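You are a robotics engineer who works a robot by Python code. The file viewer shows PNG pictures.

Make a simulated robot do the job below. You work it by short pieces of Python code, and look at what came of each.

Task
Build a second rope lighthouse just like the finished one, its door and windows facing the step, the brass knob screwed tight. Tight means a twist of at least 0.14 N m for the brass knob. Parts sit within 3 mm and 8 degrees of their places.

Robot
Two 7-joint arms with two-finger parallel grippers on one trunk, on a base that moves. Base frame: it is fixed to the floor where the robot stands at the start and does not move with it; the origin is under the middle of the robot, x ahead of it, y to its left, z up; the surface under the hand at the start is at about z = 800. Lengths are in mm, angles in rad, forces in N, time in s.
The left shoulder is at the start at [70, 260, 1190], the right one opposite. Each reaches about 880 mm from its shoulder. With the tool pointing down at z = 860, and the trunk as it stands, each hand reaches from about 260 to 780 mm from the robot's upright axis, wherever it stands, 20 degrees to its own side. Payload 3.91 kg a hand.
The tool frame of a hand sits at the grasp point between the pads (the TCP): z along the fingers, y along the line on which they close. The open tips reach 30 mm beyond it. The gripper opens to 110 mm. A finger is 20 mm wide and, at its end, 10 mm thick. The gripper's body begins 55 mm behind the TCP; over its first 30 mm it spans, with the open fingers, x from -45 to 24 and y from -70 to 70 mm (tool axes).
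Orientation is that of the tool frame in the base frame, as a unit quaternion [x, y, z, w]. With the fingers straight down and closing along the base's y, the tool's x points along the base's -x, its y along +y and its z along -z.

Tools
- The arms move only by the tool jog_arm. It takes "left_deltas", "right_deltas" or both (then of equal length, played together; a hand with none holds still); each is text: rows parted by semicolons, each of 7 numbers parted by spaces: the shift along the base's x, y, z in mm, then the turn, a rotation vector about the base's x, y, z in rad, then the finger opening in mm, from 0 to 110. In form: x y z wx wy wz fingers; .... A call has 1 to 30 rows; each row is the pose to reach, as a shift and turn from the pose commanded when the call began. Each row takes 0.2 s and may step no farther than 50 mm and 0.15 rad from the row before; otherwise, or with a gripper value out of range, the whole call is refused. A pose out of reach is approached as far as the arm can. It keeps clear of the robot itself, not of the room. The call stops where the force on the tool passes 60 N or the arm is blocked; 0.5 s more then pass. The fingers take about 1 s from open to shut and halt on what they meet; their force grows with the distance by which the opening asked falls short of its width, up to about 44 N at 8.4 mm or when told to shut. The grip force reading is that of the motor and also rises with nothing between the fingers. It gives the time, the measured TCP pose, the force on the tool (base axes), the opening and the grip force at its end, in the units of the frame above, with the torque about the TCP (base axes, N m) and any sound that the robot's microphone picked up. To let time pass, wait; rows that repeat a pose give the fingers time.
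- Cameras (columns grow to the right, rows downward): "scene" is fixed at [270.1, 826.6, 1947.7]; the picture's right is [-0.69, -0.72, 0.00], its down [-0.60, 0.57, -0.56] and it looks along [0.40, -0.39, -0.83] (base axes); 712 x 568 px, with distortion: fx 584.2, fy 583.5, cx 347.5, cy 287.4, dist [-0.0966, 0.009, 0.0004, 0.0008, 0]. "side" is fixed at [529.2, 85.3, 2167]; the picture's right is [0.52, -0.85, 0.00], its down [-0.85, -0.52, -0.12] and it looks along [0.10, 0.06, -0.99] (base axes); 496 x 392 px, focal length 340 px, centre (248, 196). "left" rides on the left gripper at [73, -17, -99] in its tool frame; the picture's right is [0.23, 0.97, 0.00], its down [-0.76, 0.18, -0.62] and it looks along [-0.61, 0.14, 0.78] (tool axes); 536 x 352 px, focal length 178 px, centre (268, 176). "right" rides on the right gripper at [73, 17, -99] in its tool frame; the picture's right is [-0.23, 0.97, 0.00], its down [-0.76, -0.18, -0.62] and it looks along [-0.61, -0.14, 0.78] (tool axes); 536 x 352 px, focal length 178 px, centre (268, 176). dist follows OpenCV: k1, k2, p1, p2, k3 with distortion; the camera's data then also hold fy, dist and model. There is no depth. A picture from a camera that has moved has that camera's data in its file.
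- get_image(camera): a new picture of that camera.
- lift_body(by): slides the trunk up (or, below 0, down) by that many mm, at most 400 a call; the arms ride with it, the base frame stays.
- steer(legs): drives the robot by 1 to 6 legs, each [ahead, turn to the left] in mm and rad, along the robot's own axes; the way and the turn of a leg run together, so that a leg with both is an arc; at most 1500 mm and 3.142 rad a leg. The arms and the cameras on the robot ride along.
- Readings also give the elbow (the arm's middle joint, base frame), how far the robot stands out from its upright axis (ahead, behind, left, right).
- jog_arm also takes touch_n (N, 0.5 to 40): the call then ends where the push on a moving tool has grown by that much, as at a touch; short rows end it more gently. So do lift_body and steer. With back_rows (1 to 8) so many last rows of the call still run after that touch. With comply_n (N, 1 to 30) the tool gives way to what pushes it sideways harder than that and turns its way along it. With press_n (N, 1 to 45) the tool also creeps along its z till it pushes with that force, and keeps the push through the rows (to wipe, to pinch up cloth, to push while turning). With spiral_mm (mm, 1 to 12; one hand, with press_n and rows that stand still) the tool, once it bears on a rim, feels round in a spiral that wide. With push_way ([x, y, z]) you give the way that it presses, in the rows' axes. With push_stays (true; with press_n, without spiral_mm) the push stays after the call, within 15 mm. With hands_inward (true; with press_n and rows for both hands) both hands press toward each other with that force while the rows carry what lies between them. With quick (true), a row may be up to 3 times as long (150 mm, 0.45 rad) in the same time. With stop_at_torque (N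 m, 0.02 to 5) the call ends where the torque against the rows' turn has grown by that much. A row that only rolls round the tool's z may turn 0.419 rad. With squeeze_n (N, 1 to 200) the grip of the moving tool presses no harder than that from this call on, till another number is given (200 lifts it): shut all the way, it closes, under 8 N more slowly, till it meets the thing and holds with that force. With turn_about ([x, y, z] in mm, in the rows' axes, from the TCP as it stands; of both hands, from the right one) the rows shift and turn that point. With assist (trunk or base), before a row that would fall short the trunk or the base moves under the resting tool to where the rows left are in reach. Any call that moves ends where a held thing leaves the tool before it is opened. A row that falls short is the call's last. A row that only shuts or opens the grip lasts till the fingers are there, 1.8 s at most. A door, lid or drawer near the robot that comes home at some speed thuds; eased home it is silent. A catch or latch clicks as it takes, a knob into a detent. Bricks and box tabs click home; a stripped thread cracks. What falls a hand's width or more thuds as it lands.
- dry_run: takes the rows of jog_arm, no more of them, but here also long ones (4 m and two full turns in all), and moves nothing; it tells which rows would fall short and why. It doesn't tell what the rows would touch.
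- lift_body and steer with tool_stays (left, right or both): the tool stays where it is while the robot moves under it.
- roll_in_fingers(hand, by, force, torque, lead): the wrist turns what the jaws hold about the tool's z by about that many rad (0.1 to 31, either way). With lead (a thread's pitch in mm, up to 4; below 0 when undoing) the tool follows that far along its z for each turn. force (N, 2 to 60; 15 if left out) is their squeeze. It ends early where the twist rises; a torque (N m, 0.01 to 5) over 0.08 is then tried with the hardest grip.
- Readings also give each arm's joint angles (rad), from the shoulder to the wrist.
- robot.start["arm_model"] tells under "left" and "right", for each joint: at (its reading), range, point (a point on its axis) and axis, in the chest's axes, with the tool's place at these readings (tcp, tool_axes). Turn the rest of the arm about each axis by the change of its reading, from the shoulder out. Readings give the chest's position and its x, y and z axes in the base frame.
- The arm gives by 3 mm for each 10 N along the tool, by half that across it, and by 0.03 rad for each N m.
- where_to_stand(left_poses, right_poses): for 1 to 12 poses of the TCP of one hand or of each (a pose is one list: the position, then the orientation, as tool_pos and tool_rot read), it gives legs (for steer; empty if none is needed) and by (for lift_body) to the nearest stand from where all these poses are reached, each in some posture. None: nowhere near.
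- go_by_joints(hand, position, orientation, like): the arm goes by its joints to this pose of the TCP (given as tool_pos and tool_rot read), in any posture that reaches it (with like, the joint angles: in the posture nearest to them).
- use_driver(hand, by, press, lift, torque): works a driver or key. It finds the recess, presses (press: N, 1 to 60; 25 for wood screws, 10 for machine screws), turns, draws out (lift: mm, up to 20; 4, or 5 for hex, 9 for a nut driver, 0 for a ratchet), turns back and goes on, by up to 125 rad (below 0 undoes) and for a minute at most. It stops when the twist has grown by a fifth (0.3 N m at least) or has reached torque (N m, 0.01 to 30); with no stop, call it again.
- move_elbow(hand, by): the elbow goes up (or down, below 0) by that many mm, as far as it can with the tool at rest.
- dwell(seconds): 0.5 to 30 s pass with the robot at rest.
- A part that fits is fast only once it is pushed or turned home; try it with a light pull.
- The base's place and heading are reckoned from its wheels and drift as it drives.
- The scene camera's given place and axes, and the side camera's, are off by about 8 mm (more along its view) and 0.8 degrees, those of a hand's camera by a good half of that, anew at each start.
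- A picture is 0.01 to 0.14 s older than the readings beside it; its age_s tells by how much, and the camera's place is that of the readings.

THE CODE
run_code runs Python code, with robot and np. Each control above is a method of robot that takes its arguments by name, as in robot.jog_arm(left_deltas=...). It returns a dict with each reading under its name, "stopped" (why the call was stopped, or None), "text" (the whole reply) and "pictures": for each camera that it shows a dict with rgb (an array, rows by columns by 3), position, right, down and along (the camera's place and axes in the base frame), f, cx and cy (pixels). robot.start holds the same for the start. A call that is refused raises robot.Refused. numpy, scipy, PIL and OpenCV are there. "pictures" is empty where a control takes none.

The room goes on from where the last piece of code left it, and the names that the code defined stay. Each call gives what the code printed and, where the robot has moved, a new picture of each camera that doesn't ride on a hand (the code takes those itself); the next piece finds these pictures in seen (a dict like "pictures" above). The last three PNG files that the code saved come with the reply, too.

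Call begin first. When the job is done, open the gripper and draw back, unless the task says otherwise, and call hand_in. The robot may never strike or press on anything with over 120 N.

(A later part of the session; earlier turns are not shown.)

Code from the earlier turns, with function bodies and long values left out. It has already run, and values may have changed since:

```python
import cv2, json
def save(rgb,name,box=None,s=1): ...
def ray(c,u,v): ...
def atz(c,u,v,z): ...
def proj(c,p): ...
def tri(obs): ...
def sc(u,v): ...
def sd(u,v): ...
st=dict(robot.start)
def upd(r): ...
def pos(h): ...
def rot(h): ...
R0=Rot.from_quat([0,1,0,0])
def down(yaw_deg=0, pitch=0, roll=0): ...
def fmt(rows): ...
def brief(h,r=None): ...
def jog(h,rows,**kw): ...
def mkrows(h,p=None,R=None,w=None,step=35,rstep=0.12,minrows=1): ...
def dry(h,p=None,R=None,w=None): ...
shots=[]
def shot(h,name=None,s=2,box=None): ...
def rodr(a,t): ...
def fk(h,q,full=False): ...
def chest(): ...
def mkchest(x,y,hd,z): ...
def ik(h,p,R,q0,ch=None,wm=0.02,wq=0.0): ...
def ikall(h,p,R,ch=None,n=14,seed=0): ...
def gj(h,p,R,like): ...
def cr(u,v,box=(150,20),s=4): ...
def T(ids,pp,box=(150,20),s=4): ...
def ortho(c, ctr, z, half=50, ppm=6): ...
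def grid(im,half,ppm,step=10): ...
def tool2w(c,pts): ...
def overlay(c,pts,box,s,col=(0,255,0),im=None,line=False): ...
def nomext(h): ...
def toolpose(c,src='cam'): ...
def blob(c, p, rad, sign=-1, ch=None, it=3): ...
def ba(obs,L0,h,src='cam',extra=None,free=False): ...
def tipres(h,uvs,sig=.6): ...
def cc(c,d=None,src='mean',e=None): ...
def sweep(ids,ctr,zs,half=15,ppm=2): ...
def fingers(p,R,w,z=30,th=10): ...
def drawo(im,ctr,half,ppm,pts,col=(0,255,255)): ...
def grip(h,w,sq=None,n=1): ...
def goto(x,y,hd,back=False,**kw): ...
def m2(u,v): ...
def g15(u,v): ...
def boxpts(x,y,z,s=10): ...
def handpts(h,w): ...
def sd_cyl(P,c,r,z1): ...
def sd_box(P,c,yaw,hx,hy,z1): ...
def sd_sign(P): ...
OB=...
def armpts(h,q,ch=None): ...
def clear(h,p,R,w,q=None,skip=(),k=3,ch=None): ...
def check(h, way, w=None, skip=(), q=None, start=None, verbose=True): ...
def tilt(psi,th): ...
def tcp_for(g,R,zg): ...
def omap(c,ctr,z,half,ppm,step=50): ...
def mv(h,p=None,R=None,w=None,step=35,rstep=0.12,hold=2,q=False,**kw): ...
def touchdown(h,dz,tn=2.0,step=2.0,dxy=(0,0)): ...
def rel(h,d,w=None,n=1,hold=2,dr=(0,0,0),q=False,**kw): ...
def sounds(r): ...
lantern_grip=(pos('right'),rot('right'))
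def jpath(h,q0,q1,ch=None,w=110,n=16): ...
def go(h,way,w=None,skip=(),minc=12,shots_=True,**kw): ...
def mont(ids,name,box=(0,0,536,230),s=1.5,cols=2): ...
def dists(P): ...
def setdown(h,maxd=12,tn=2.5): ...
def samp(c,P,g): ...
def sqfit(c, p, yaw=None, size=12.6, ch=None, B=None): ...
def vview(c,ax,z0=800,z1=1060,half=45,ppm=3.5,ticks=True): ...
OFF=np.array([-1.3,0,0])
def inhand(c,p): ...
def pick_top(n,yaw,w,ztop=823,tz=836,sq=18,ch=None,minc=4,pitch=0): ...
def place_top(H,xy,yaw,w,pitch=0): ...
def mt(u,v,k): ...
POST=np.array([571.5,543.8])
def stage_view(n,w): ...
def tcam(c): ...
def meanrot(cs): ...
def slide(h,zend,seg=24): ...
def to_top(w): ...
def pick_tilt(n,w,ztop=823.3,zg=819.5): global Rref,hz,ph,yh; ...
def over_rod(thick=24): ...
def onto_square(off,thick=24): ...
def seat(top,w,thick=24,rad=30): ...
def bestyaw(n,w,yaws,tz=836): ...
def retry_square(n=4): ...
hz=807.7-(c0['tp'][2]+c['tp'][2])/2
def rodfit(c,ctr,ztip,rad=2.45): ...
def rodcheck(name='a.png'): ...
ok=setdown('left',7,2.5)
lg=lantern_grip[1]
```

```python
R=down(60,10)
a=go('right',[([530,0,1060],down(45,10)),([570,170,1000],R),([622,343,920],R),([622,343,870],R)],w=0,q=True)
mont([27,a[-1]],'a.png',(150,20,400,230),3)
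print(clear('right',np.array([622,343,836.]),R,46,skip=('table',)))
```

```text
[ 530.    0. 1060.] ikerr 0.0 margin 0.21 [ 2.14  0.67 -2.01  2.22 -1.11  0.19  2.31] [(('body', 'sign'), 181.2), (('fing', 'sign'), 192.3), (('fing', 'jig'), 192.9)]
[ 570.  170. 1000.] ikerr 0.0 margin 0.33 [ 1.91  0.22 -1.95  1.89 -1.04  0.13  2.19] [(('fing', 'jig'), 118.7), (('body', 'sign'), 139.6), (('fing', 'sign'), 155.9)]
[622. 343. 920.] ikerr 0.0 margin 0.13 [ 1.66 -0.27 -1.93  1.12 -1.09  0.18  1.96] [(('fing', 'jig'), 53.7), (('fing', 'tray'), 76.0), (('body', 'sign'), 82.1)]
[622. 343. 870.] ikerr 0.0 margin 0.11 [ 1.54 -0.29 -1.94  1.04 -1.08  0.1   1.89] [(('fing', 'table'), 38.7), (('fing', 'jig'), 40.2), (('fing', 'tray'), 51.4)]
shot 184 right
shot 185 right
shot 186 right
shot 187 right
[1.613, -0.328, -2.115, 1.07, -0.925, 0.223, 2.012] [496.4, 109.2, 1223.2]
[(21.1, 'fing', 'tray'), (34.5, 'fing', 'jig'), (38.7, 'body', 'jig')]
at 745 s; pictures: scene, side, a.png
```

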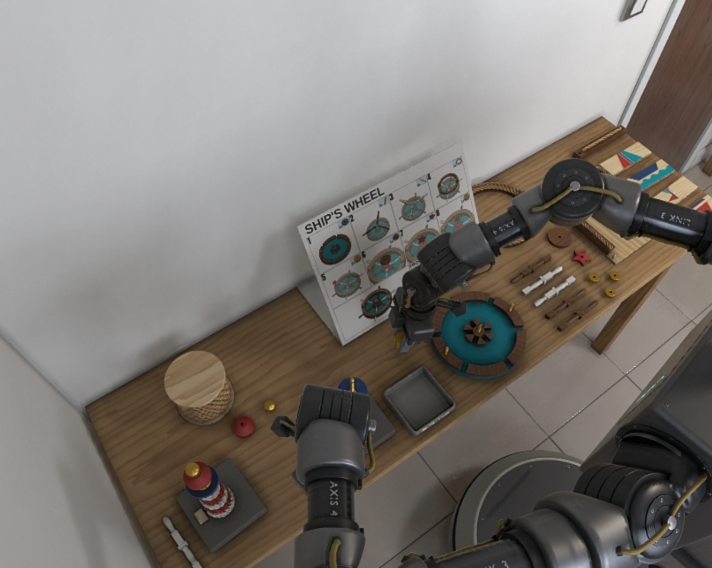

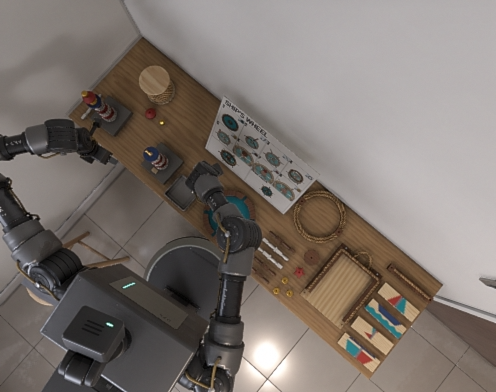

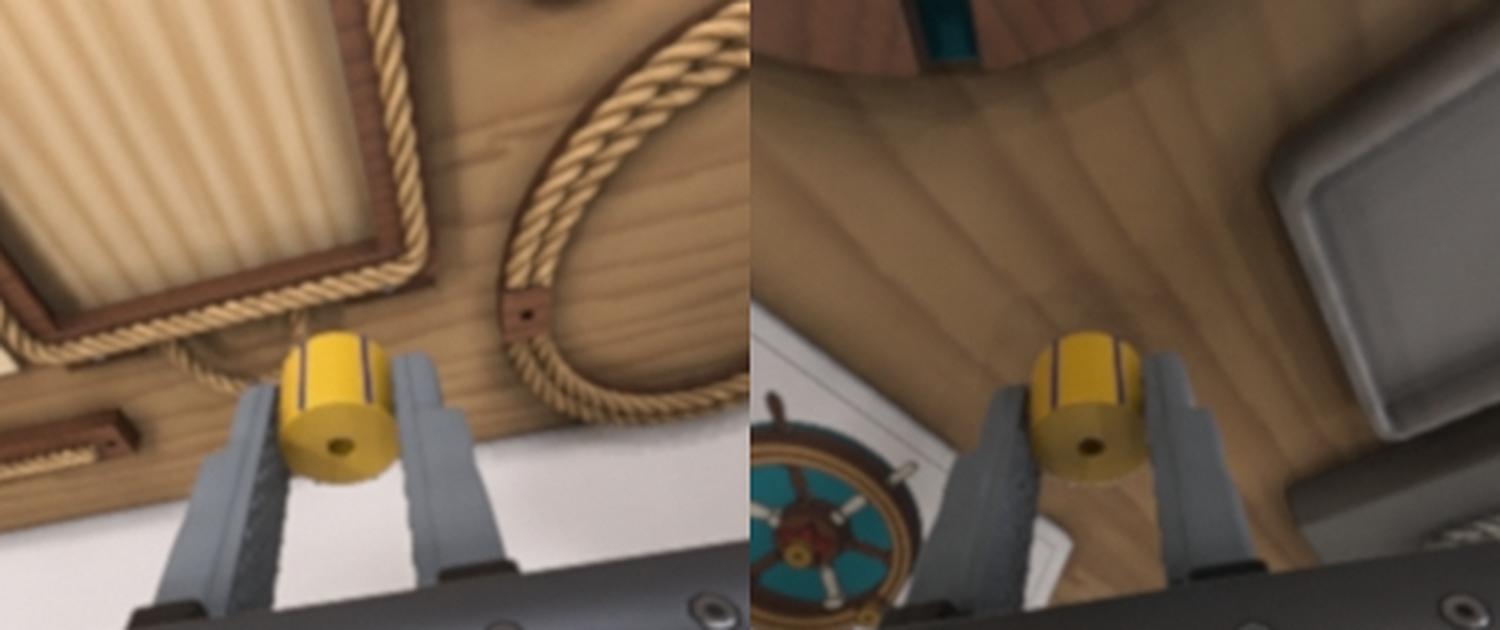

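```python
mv('right',[622,343,845],R,step=10,touch_n=4)
assert setdown('right',14)
rel('right',[0,0,.5],w=50,hold=5)
mv('right',pos('right')+[0,0,60],step=15); c=cc(shot('right'))
pl=blob(c,[623,346,826],3.4,-1,1)[1]; print(pl)
OB['lan']=('c',list(pl[:2]-OFF[:2]),16,828)
go('right',[([570,170,1000],R),([500,-20,1020],down(45,10))],shots_=False,q=True)
def unwrap(c,ax,r,z0,z1,ppd=3,ppm=6):
    A=np.radians(np.arange(0,360,1/ppd)); Z=np.arange(z1,z0,-1/ppm); a,z=np.meshgrid(A,Z)
    P=np.stack([ax[0]+r*np.cos(a),ax[1]+r*np.sin(a),z],-1); uv=proj(c,P.reshape(-1,3)).reshape(*a.shape,2).astype('float32')
    im=cv2.remap(np.asarray(c['rgb']),uv[...,0],uv[...,1],cv2.INTER_CUBIC)
    v=(np.cos(a)*(c['position'][0]-P[...,0])+np.sin(a)*(c['position'][1]-P[...,1]))>0; im[~v]=0
    for d in range(0,360,30): cv2.line(im,(d*ppd,0),(d*ppd,6),(0,255,0)); cv2.putText(im,str(d),(d*ppd+2,16),0,.4,(0,255,0))
    return im
save(np.vstack([unwrap(cc(i),ax,15,977,1009) for i,ax in [(52,[630,836]),(74,[630,836]),(33,[631,837]),(16,[631,837]),(19,[631,837])]]+[unwrap(c,pl,15,798,828)]),'a.png')
save(omap(cc(31),(631,837),826,90,4,20),'b.png')
```

```text
right t 746.1 pos [621.8 343.6 844.7] ypr [59.81 -9.82  0.04] F [0.4, -0.1, 0.0] T [-0.01, 0.03, 0.03] w 29.5 g 12.3 stop None 
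right t 748.7 pos [622.4 343.6 834.3] ypr [59.82 -9.91 -0.01] F [0.4, -0.9, 2.0] T [0.0, -0.04, -0.01] w 29.5 g 12.3 stop stopped in row 11 (right hand): the force on the tool changed by as much as was asked; the commanded pose now lies on the row's line, as far along as the tool got 
right [622.4 343.6 834.3] F [1.0, 0.3, 1.0] mean [0.1, -0.06, 0.74] T [0.01, -0.03, -0.03] w 29.5 stop None []
right [622.1 343.4 834.3] F [0.5, 0.4, 4.3] mean [1.25, 0.64, 3.0] T [0.04, -0.04, 0.01] w 29.5 stop None []
right [622.9 343.8 834.2] F [0.5, 0.7, -0.4] mean [0.06, 0.09, -0.19] T [-0.01, -0.02, 0.01] w 49.6 stop None []
right t 753.7 pos [622.3 343.9 895.5] ypr [59.82 -9.91 -0.01] F [0.4, -0.2, 0.4] T [0.0, 0.0, -0.02] w 49.6 g 0.0 stop None 
shot 188 right
[624.49 346.1  826.  ]
[ 570.  170. 1000.] ikerr 0.0 margin 0.21 [ 1.91  0.22 -1.92  1.88 -1.07  0.13  2.18] [(('fing', 'jig'), 35.1), (('fing', 'tray'), 55.5), (('fing', 'lan'), 57.9)]
[ 500.  -20. 1020.] ikerr 0.0 margin 0.18 [ 2.07  0.74 -2.03  2.34 -1.12  0.07  2.33] [(('fing', 'jig'), 122.1), (('fing', 'sign'), 142.3), (('body', 'sign'), 146.8)]
[2.033, 0.761, -1.97, 2.342, -1.164, 0.072, 2.332] [409.5, -274.4, 1339.2]
at 758 s; pictures: scene, side, a.png, b.png
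```

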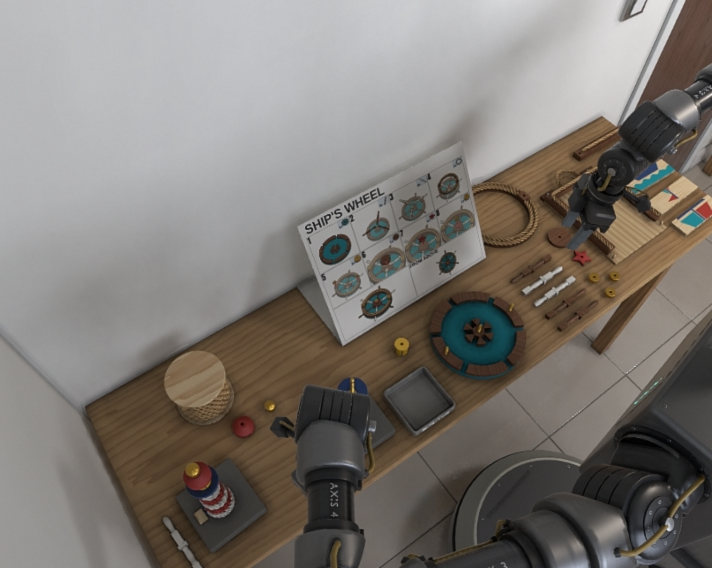

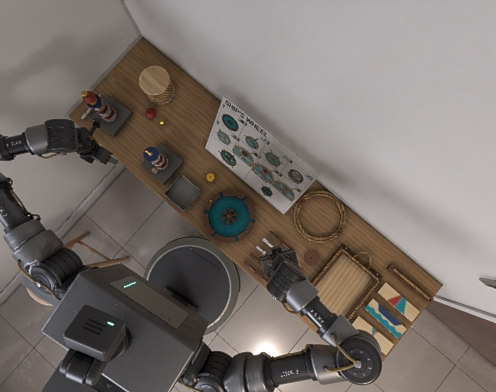

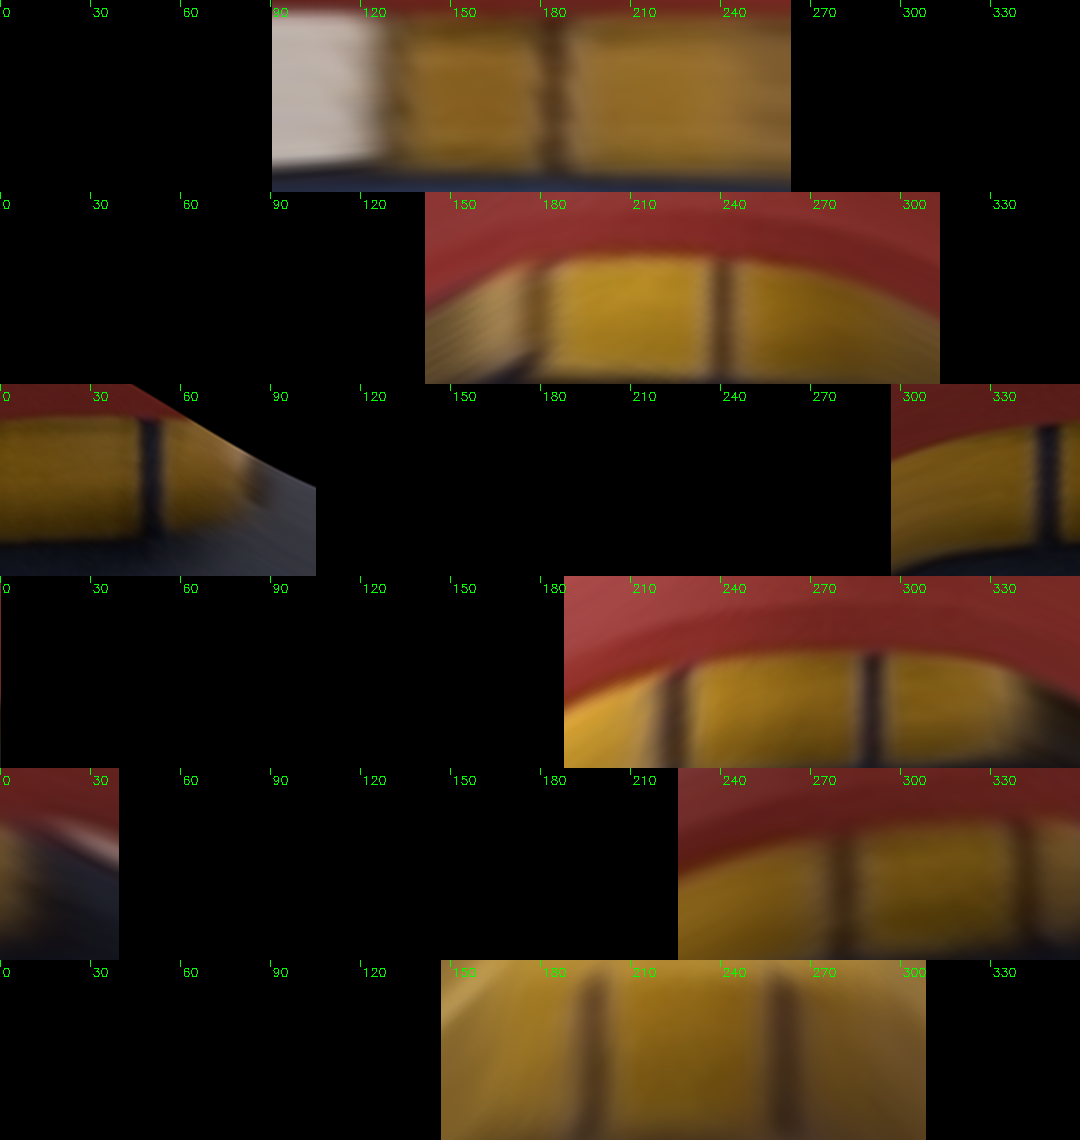

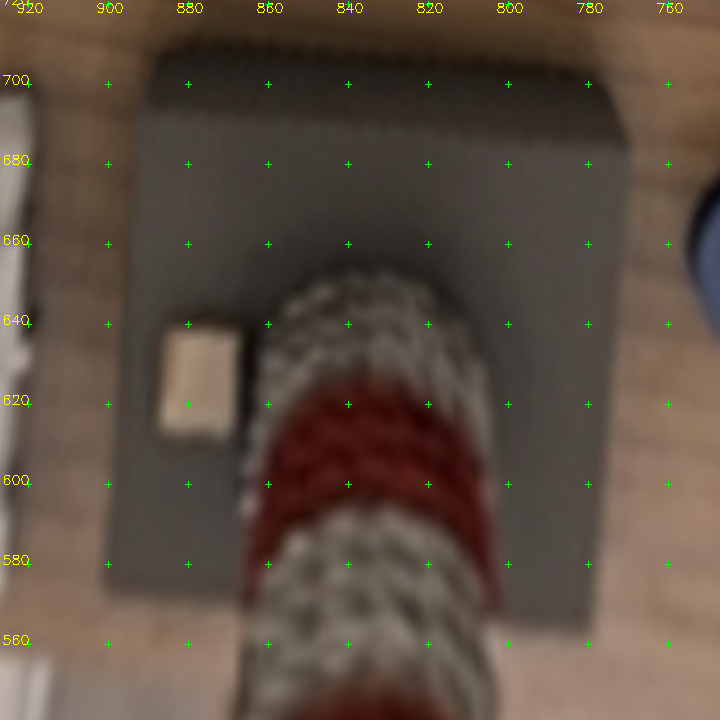

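```python
r=upd(robot.lift_body(by=70)); print(st['chest position'])
R=down(-165)
a=go('left',[([600,680,1090],down(-175)),([690,550,1070],down(-170)),([650,380,960],R),([624,346,895],R)],w=50,q=True)
c=cc(a[-1]); p=blob(c,[624.5,346,827],3.4,-1,1)[1]; print(p)
mv('left',np.r_[p[:2],865],R,step=10); c1=cc(shot('left')); p1=blob(c1,p,3.4,-1,1); print(p1[1])
mv('left',np.r_[p1[1][:2],838],R,step=8,touch_n=3.5); c0=cc(shot('left')); p0=blob(c0,p,3.4,-1,1); print(p0[1],inhand(c0,p0[1]))
print('top by triangulation',tri([(c0,*p0[0]),(c1,*p1[0]),(c,*proj(c,p)),(cc(188),*proj(cc(188),pl))]))
save(np.hstack([grid(ortho(c0,p0[1],827,25,10),25,10,5),vview(c0,p0[1],790,840,25,10)]),'a.png')
```

```text
[78.5, 231.2, 1289.0]
[ 600.  680. 1090.] ikerr 0.0 margin 0.10 [ 2.13  0.9  -2.28  1.66 -1.28  0.31 -0.78] [(('fing', 'fin'), 89.0), (('fing', 'post'), 93.3), (('fing', 'stack'), 100.9)]
[ 690.  550. 1070.] ikerr 0.0 margin 0.21 [ 1.95  0.52 -2.22  1.39 -1.19  0.41 -0.54] [(('fing', 'post'), 69.9), (('fing', 'stack'), 84.7), (('body', 'post'), 105.2)]
[650. 380. 960.] ikerr 0.0 margin 0.30 [ 1.71  0.26 -2.09  1.48 -1.1   0.17 -0.07] [(('body', 'post'), 51.0), (('fing', 'stack'), 63.9), (('body', 'stack'), 74.7)]
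[624. 346. 895.] ikerr 0.0 margin 0.38 [ 1.56  0.2  -2.07  1.46 -1.08  0.05 -0.02] [(('fing', 'jig'), 24.3), (('fing', 'lan'), 38.1), (('fing', 'tray'), 52.3)]
shot 189 left
shot 190 left
shot 191 left
shot 192 left
[1.548, 0.202, -2.019, 1.452, -1.117, 0.028, -0.03] [530.7, 535.4, 1262.9]
[624.59 346.02 827.  ]
left t 767.1 pos [624.  346.2 865.1] ypr [-164.83    0.23    0.03] F [0.4, -0.2, -0.3] T [-0.01, -0.01, 0.0] w 49.7 g 0.1 stop None 
shot 193 left
[624.95 345.62 827.  ]
left t 768.7 pos [624.4 346.4 838.6] ypr [-165.3    -0.38    0.3 ] F [-0.3, -0.1, 0.5] T [0.01, -0.05, -0.03] w 49.7 g 0.0 stop None 
shot 194 left
[625.97 346.42 827.  ] [ 1.53  0.12 10.88]
top by triangulation (array([624.59, 345.82, 825.95]), array([0.67, 0.46, 0.39, 0.3 ]))
at 769 s; pictures: scene, side, a.png
```

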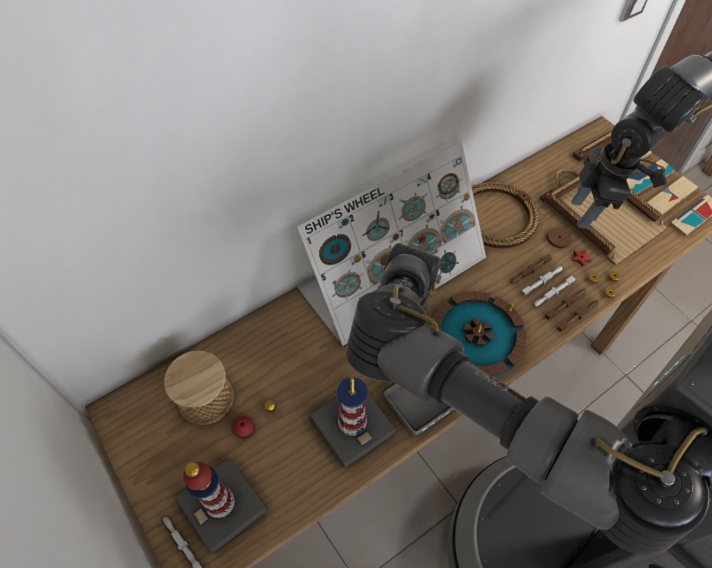

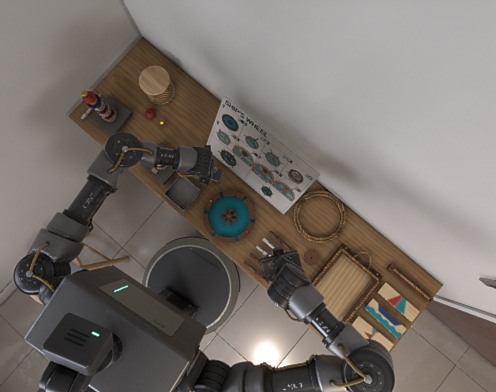

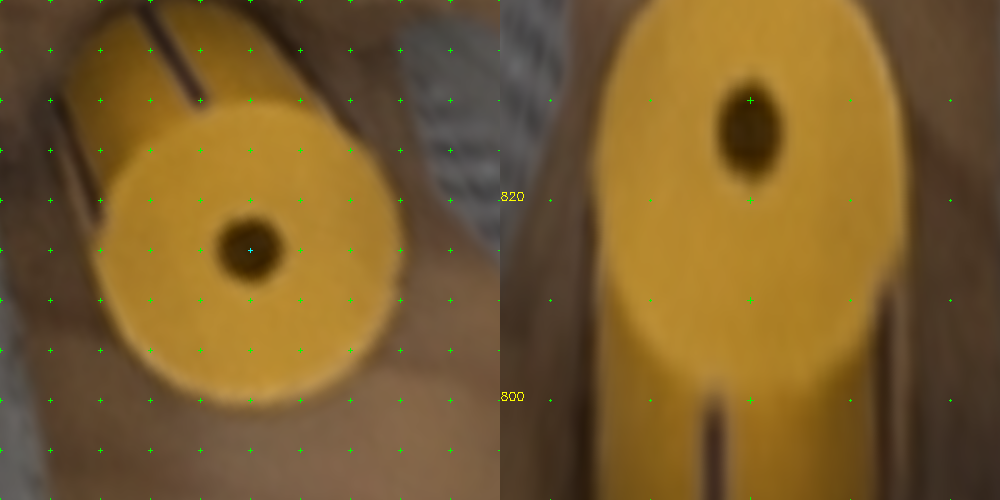

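```python
grip('left',0,20,2); c=cc(shot('left')); Rref=meanrot([c0,c]); hz=826-(c0['tp'][2]+c['tp'][2])/2; TK=26
ph=blob(tcam(c),[0,0,hz],3.4,-1,1)[1]; print('in hand',ph)
OB.pop('lan'); rel('left',[0,0,40],n=4)
print('lifted',blob(tcam(shot('left')),ph,3.4,-1,1)[1])
zt=1032.3-hz+TK; print(zt)
go('left',[([640,380,1000],Rref),([640,430,zt+40],Rref),(np.r_[POST-ph[:2],zt+45],Rref)],w=0,q=True,shots_=False)
def hovercheck(name='a.png'):
    rel('left',[0,0,0],hold=3,q=True)
    c=shot('left'); cw=cc(c); tc=tcam(c); z=cw['tp'][2]
    print('tp',cw['tp'],'by pose',POST-cw['tp'][:2]-ph[:2],'tilt',(cw['tR']*Rref.inv()).as_rotvec(degrees=True))
    ims=[grid(ortho(tc,ph,1032.3-z,15,16),15,16,5),grid(ortho(tc,ph,978.5-z,30,8),30,8,5),cv2.resize(c['rgb'][40:190,195:345],(480,480),interpolation=cv2.INTER_CUBIC)]
    save(np.hstack(ims),name); return c
rel('left',[0,0,-8],n=2); c=hovercheck()
```

```text
left t 770.3 pos [624.5 346.7 838.9] ypr [-165.3    -0.38    0.3 ] F [-0.2, -0.9, -0.6] T [0.0, -0.03, 0.02] w 30.1 g 16.8 stop None 
shot 195 left
in hand [  0.16  -0.28 -12.04]
left [624.4 345.2 879.4] F [0.6, -0.1, 0.6] mean [0.11, 0.02, -0.06] T [0.01, -0.04, 0.01] w 30.1 stop None []
shot 196 left
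lifted [  0.11  -0.25 -12.04]
1070.3413402802455
[ 640.  380. 1000.] ikerr 0.0 margin 0.34 [ 1.8   0.28 -2.08  1.57 -1.13  0.23 -0.02] [(('fing', 'jig'), 54.9), (('fing', 'tray'), 71.5), (('cam', 'sign'), 73.9)]
[ 640.    430.   1110.34] ikerr 0.0 margin 0.32 [ 2.07  0.38 -2.15  1.65 -1.15  0.44 -0.07] [(('body', 'post'), 97.7), (('body', 'stack'), 120.4), (('fing', 'post'), 121.5)]
[ 571.34  544.08 1115.34] ikerr 0.0 margin 0.27 [ 2.19  0.71 -2.21  1.96 -1.2   0.35 -0.13] [(('fing', 'post'), 51.3), (('fing', 'stack'), 104.0), (('body', 'post'), 133.4)]
[2.128, 0.744, -2.1, 1.958, -1.293, 0.326, -0.15] [415.3, 724.2, 1429.1]
left [ 570.5  545.3 1107.6] F [-0.7, -0.6, -0.2] mean [0.16, 0.16, -0.56] T [0.01, 0.04, -0.01] w 30.1 stop None []
shot 197 left
tp [ 570.92  544.5  1106.41] by pose [ 0.42 -0.41] tilt [-0.06  0.02  0.02]
at 778 s; pictures: scene, side, a.png
```

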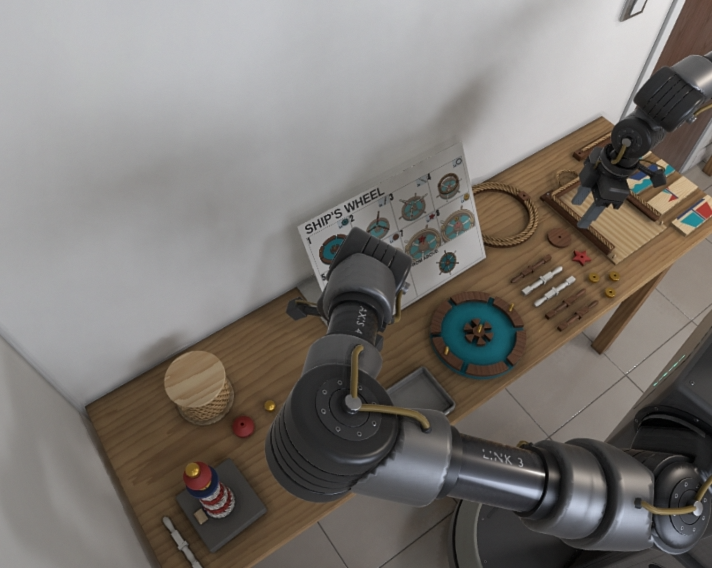

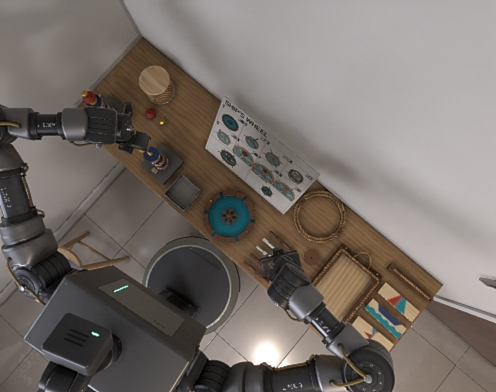

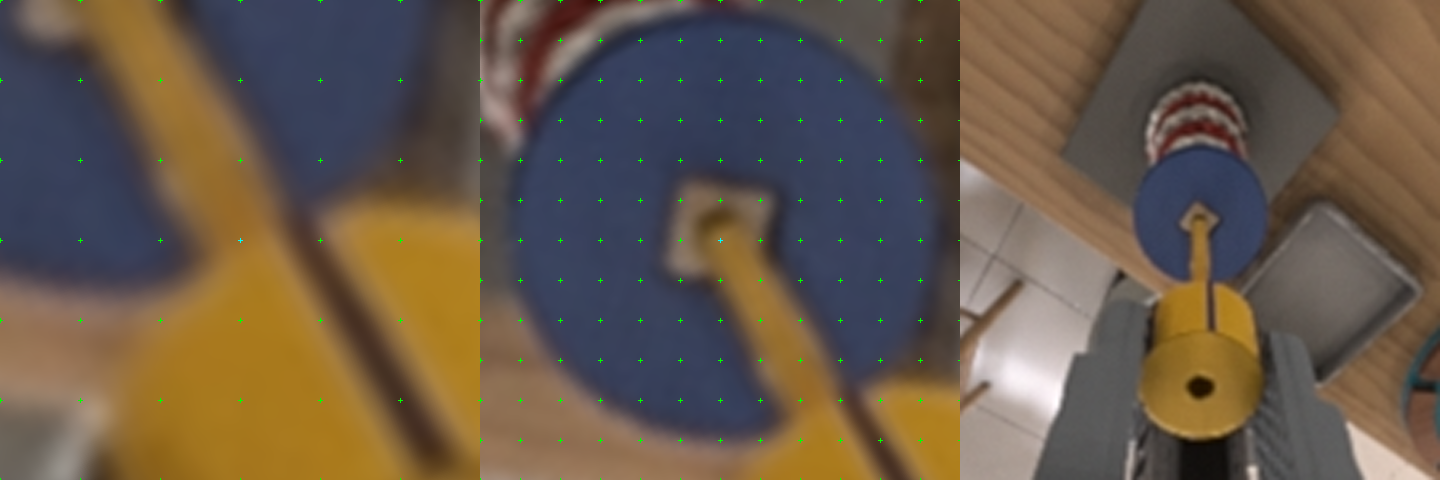

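```python
rel('left',[0.7,0,-30],n=6,hold=3)
c=hovercheck('b.png')
r=touchdown('left',16,2.5,1.0); print('underside',pos('left')[2]+hz-TK)
c=hovercheck()
```

```text
left [ 572.6  544.8 1077.6] F [-0.5, -0.3, -0.1] mean [0.03, 0.19, 0.03] T [0.0, 0.0, 0.04] w 30.1 stop None []
shot 198 left
tp [ 572.12  544.63 1076.58] by pose [-0.78 -0.55] tilt [-0.06  0.04  0.08]
left t 783.6 pos [ 571.9  545.4 1070.5] ypr [-165.3    -0.27    0.31] F [-0.8, 0.8, 0.5] T [0.03, 0.03, 0.0] w 30.1 g 16.5 stop stopped in row 9 (left hand): the force on the tool changed by as much as was asked; the commanded pose now lies on the row's line, as far along as the tool got 
underside 1032.4586597197545
shot 199 left
tp [ 572.47  544.37 1070.6 ] by pose [-1.13 -0.28] tilt [-0.02  0.06  0.06]
at 785 s; pictures: scene, side, b.png, a.png
```

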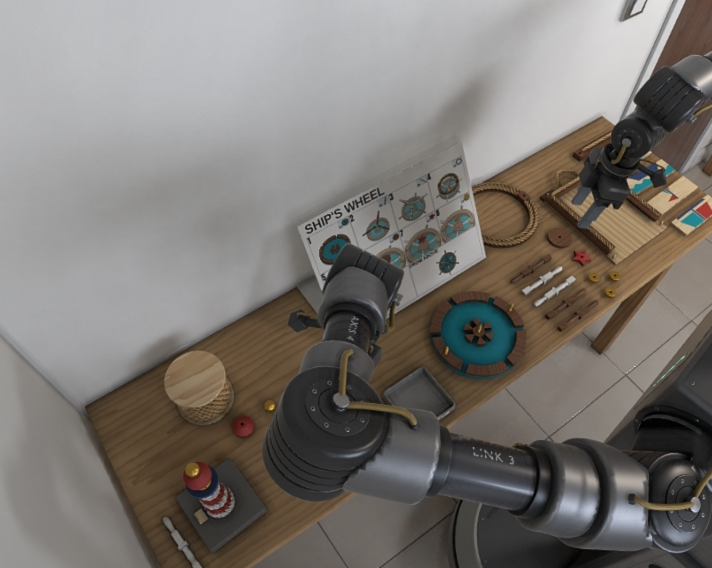

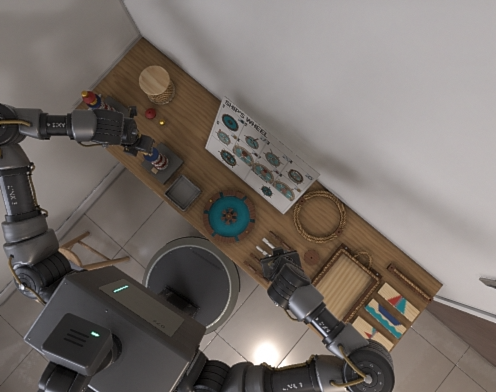

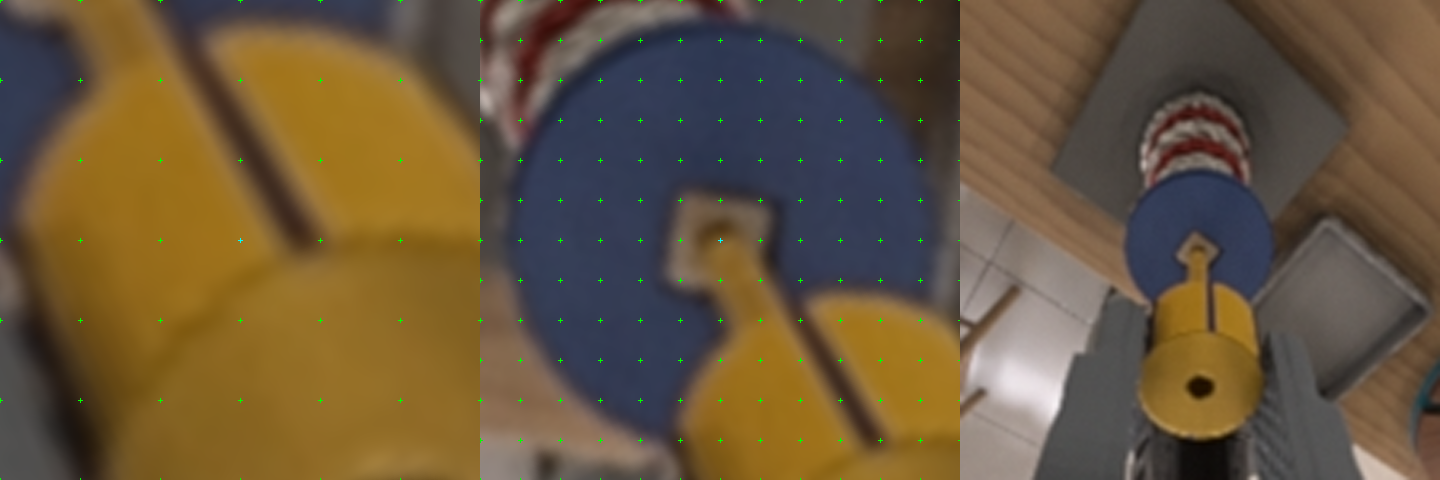

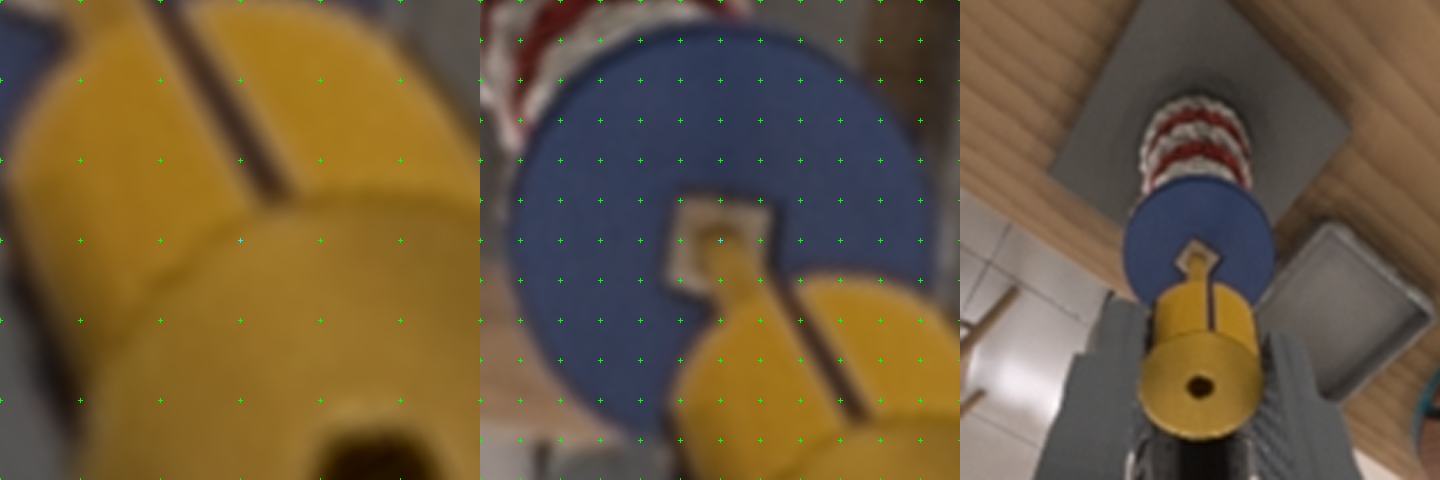

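```python
rel('left',[-0.9,-0.1,0.8],hold=3)
r=touchdown('left',10,2.5,1.0); print('underside',pos('left')[2]+hz-TK)
c=hovercheck()
```

```text
left [ 570.4  543.8 1070.9] F [-0.4, -0.5, 0.0] mean [-0.26, 0.04, -0.14] T [-0.01, 0.0, 0.0] w 30.1 stop None []
left t 786.5 pos [ 571.7  545.3 1071.3] ypr [-165.41   -0.26    0.2 ] F [-0.1, 0.4, 0.3] T [0.02, 0.02, 0.02] w 30.1 g 17.5 stop stopped in row 3 (left hand): the force on the tool changed by as much as was asked; the commanded pose now lies on the row's line, as far along as the tool got 
underside 1033.2586597197544
shot 200 left
tp [ 572.22  544.08 1070.91] by pose [-0.88  0.  ] tilt [ 0.05  0.04 -0.  ]
at 787 s; pictures: scene, side, a.png
```

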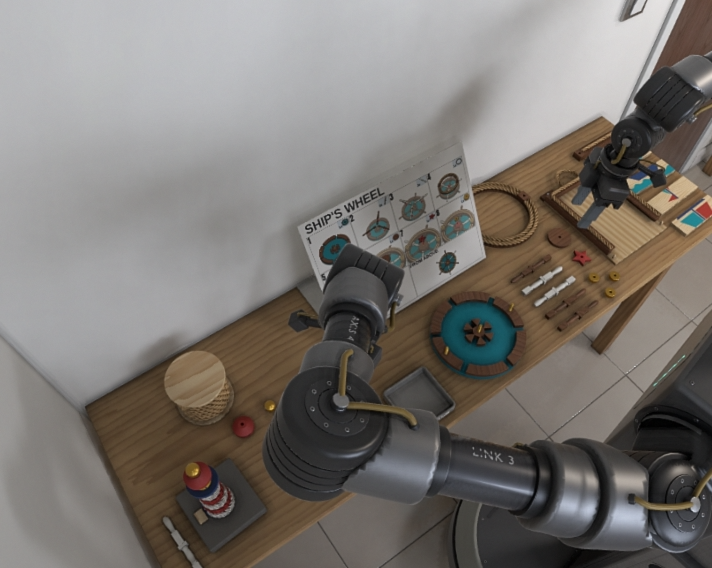

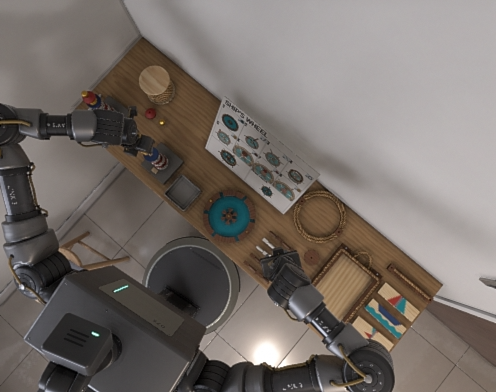

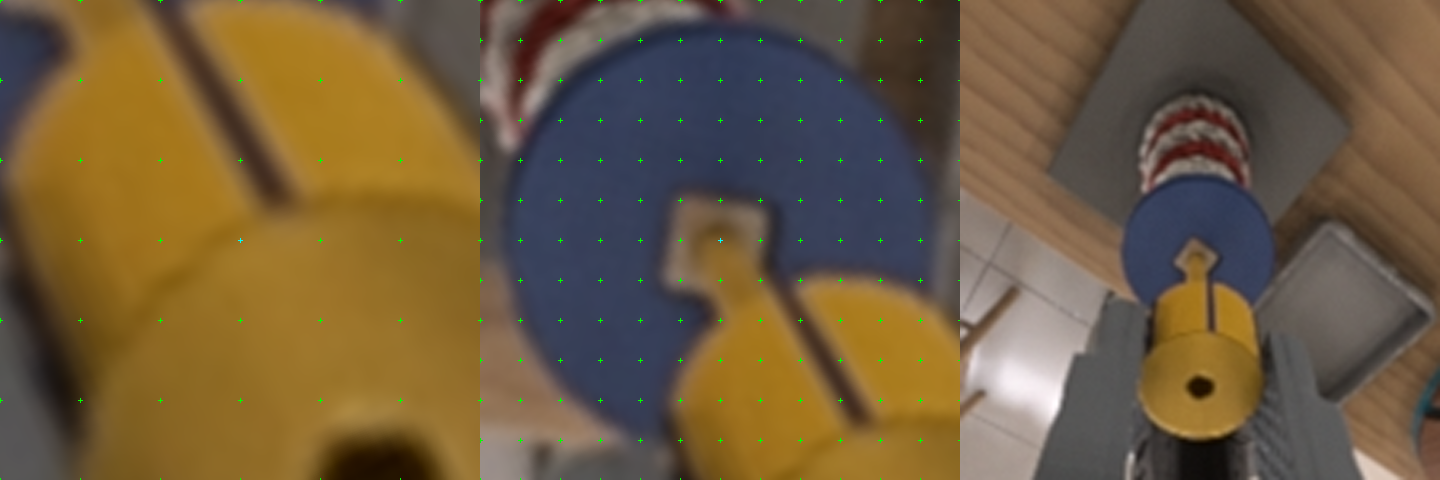

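```python
def galshift(c,ref,zrel,ctr):
    # shift of the gallery against the reference picture, both at the same contact height
    A=ortho(tcam(ref),ctr,zrel,30,6).astype('float32'); B=ortho(tcam(c),ctr,zrel,30,6).astype('float32')
    f=lambda I:cv2.GaussianBlur(I[...,2]-.5*I[...,0]+.3*I[...,1],(0,0),2)
    m=np.zeros(A.shape[:2],'uint8'); cv2.circle(m,(180,180),175,1,-1); m[175:,150:]=0; m[230:,110:]=0
    M=np.eye(2,3,dtype='float32'); _,M=cv2.findTransformECC(f(A),f(B),M,cv2.MOTION_TRANSLATION,(3,50,1e-4),m,1)
    return np.array([-M[1,2],-M[0,2]])/6
refc=c; zrel=hz-TK-53.8; off0=np.array([-.5,.4])
print(galshift(shots[199],refc,zrel,ph))
def hop(d):
    jog('left',[[0,0,2,0,0,0,0],[d[0],d[1],5,0,0,0,0],[d[0],d[1],5,0,0,0,0]])
    r=touchdown('left',12,2.5,1.0); u=pos('left')[2]+hz-TK; print('underside',u); return u
tried=[off0]; cur=off0
for goal in [(0,0),(.5,0),(-.5,-.3),(0,-.6),(0,.5)]:
    u=hop(cur-np.array(goal))
    if u<1030: break
    rel('left',[0,0,0],hold=2,q=True); c=shot('left'); cur=off0+galshift(c,refc,zrel,ph); tried.append(cur); print('now off',cur)
c=hovercheck()
```

```text
[-0.19 -0.46]
left t 791.0 pos [ 572.1  543.9 1063.7] ypr [-165.41   -0.26    0.2 ] F [0.0, 0.8, -0.1] T [0.02, 0.05, 0.01] w 30.1 g 16.9 stop None 
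underside 1025.6586597197545
shot 201 left
tp [ 571.9   542.89 1062.79] by pose [-0.56  1.2 ] tilt [ 0.05 -0.02 -0.05]
at 792 s; pictures: scene, side, a.png
```

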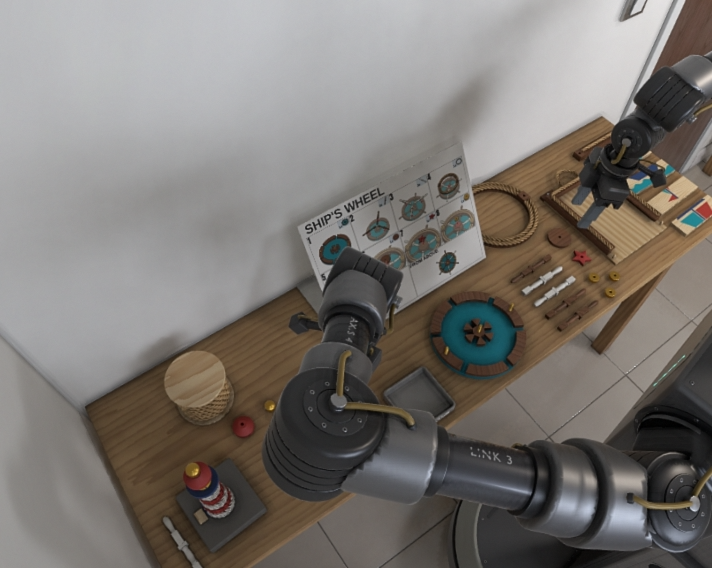

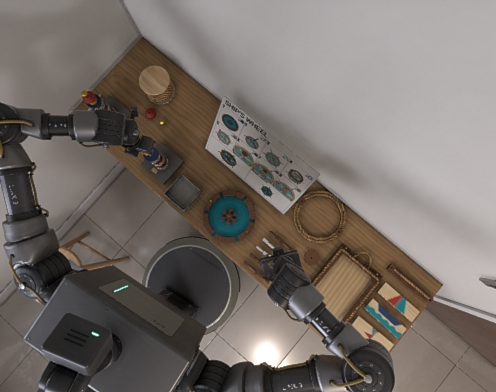

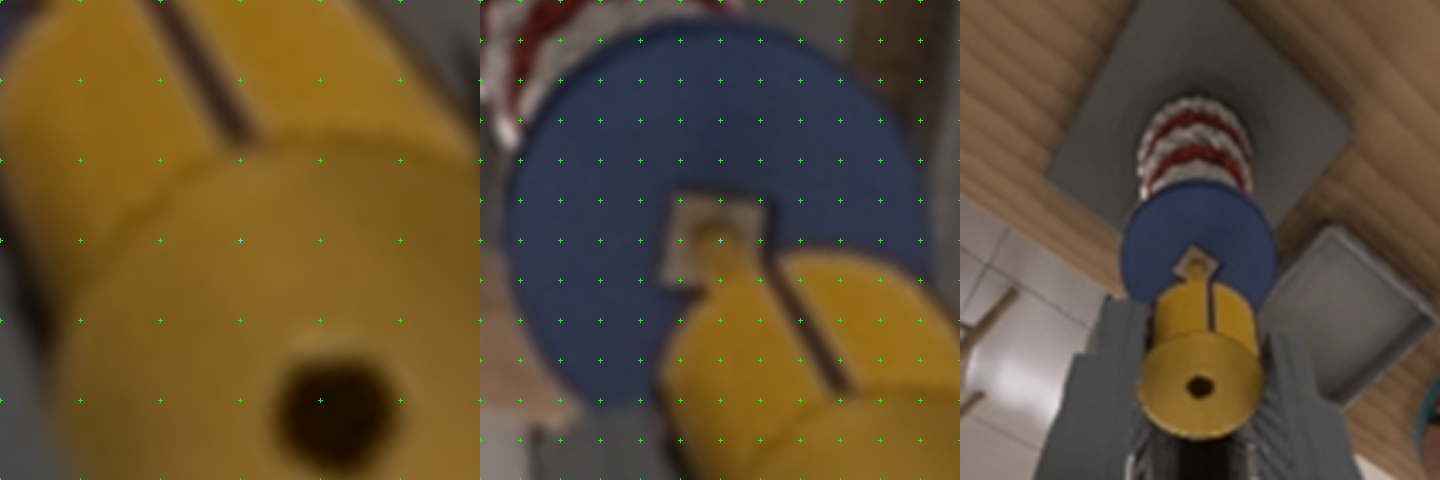

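```python
assert slide('left',978.5+TK-hz+7,seg=14)
assert setdown('left',12,3); print('underside',pos('left')[2]+hz-TK)
c=hovercheck('b.png')
if abs(pos('left')[2]+hz-TK-978.5)<2.5:
    rel('left',[0,0,0.5],w=50,hold=5)
    mv('left',pos('left')+[0,0,65],step=15)
    c=shot('left','a.png',4,(190,40,350,210)); OB['stack']=('c',list(POST-OFF[:2]),30,1006)
```

```text
left [ 572.8  545.9 1048.2] F [0.3, -0.1, -0.6] mean [-0.21, -0.24, -0.04] T [-0.05, 0.02, 0.0] w 30.1 stop None []
left [ 570.8  546.  1036.7] F [-0.1, 0.0, -0.1] mean [0.13, -0.14, -0.03] T [0.03, 0.0, 0.05] w 30.1 stop None []
left [ 570.3  545.1 1022.1] F [-0.9, -0.2, -0.6] mean [0.21, 0.21, -0.29] T [-0.04, 0.01, -0.03] w 30.1 stop None []
left t 798.6 pos [ 572.1  544.5 1017.5] ypr [-165.41   -0.26    0.2 ] F [0.3, 0.1, 0.7] T [0.02, 0.0, 0.01] w 30.1 g 16.6 stop stopped in row 8 (left hand): the force on the tool changed by as much as was asked; the commanded pose now lies on the row's line, as far along as the tool got 
left [ 572.2  544.5 1017.5] F [-0.4, -0.3, 1.1] mean [-0.31, 0.06, 0.57] T [0.02, -0.02, -0.04] w 30.1 stop None []
left [ 572.1  544.4 1017.4] F [0.5, 0.1, 2.6] mean [-0.19, -0.01, 2.78] T [0.02, -0.02, -0.02] w 30.1 stop None []
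underside 979.3586597197544
shot 202 left
tp [ 571.63  544.37 1016.79] by pose [-0.29 -0.28] tilt [ 0.07 -0.01 -0.04]
left [ 572.4  544.4 1017.3] F [-0.6, 0.1, 0.5] mean [-0.12, 0.11, 0.09] T [-0.01, -0.03, 0.0] w 50.0 stop None []
left t 804.6 pos [ 571.7  546.  1081.8] ypr [-165.41   -0.14    0.21] F [-0.5, 0.3, 0.1] T [0.01, -0.02, 0.01] w 50.0 g 0.1 stop None 
shot 203 left
at 805 s; pictures: scene, side, b.png, a.png
```

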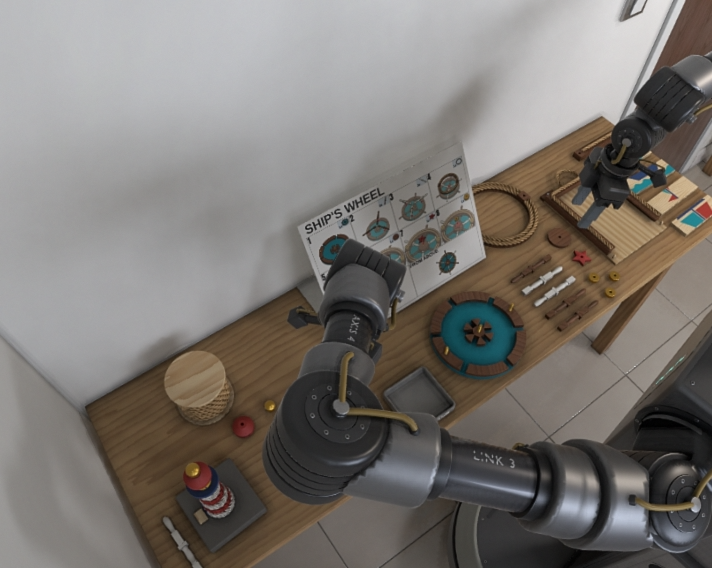

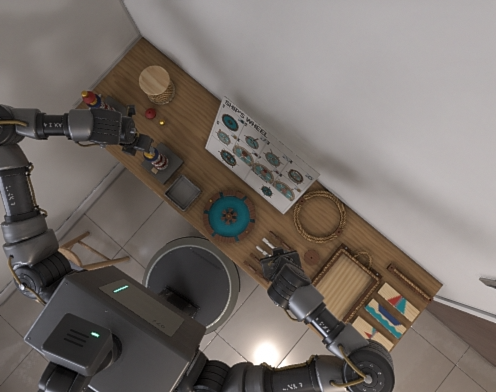

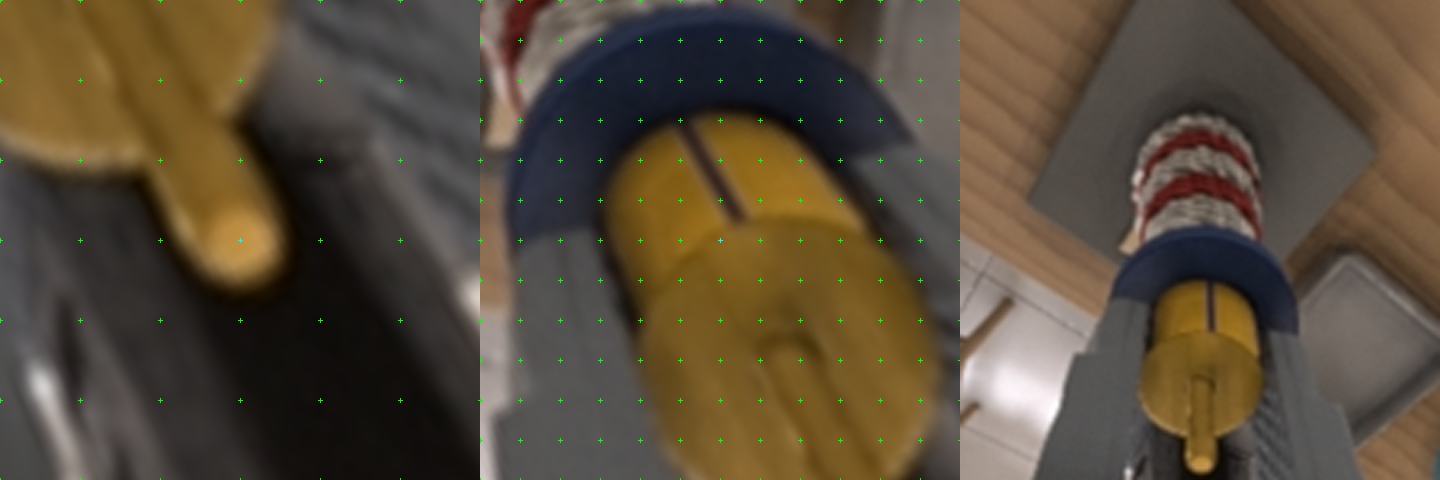

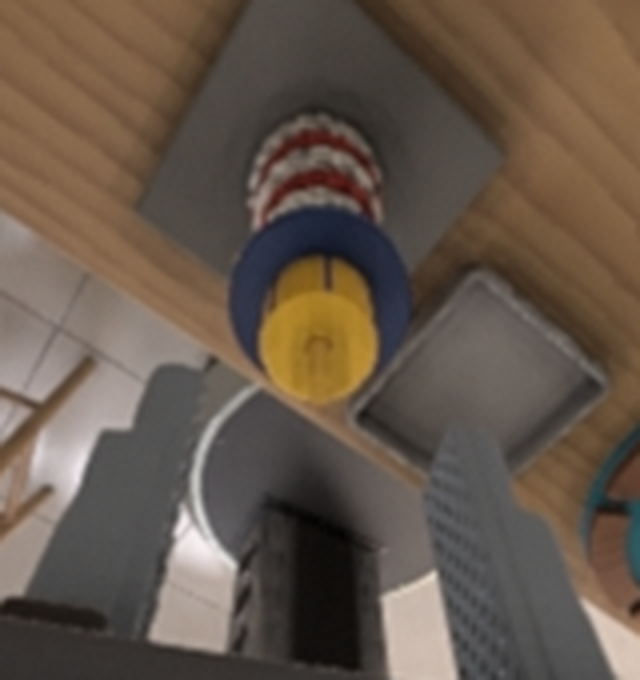

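```python
OB['roof']=('c',[724.5,705],22,818)
res=[]
for yaw in range(-290,50,5):
    for pit in (-10,-5,0,5,10):
        R=down(yaw,pit); t=tcp_for([723.2,705,802.5+abs(pit)*.17],R,28.5); cl=clear('left',t,R,56,None,('roof','table'),k=2)
        res.append((cl[0][0],yaw,pit,cl))
res.sort(key=lambda x:-x[0])
for r_ in res[:8]: print(r_)
for r_ in [r for r in res if r[2]==0][:6]: print(r_)
print(tri([(cc(i),*blob(cc(i),[723,705,817],3.4,-1,0)[0]) for i in (62,63,64,67,68,69,171,84,93,94)]))
save(np.hstack([vview(cc(i),[723,705],785,835,30,8) for i in (51,94,85)]),'a.png')
```

```text
(20.7, -135, -10, [(20.7, 'cam', 'spool'), (22.7, 'body', 'spool')])
(18.4, -140, -10, [(18.4, 'cam', 'spool'), (22.9, 'fing', 'knob')])
(18.1, -130, -10, [(18.1, 'body', 'spool'), (23.5, 'cam', 'spool')])
(16.5, -145, -10, [(16.5, 'cam', 'spool'), (18.7, 'fing', 'knob')])
(14.7, -150, -10, [(14.7, 'fing', 'knob'), (15.1, 'cam', 'spool')])
(14.7, 30, 10, [(14.7, 'fing', 'knob'), (16.6, 'body', 'spool')])
(14.2, -125, -10, [(14.2, 'body', 'spool'), (21.1, 'fing', 'spool')])
(13.6, 35, 10, [(13.6, 'body', 'spool'), (18.7, 'fing', 'knob')])
(5.7, 15, 0, [(5.7, 'body', 'spool'), (8.5, 'fing', 'knob')])
(5.4, 10, 0, [(5.4, 'body', 'spool'), (6.7, 'fing', 'knob')])
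(5.1, 20, 0, [(5.1, 'body', 'spool'), (11.3, 'fing', 'knob')])
(4.4, 5, 0, [(4.4, 'body', 'spool'), (6.0, 'fing', 'knob')])
(4.0, -135, 0, [(4.0, 'body', 'spool'), (5.0, 'cam', 'spool')])
(4.0, -130, 0, [(4.0, 'body', 'spool'), (9.2, 'cam', 'spool')])
(array([723.74, 705.39, 818.53]), array([0.68, 0.77, 0.5 , 0.28, 0.38, 1.23, 1.25, 1.21, 0.51, 0.99]))
at 805 s; pictures: a.png
```

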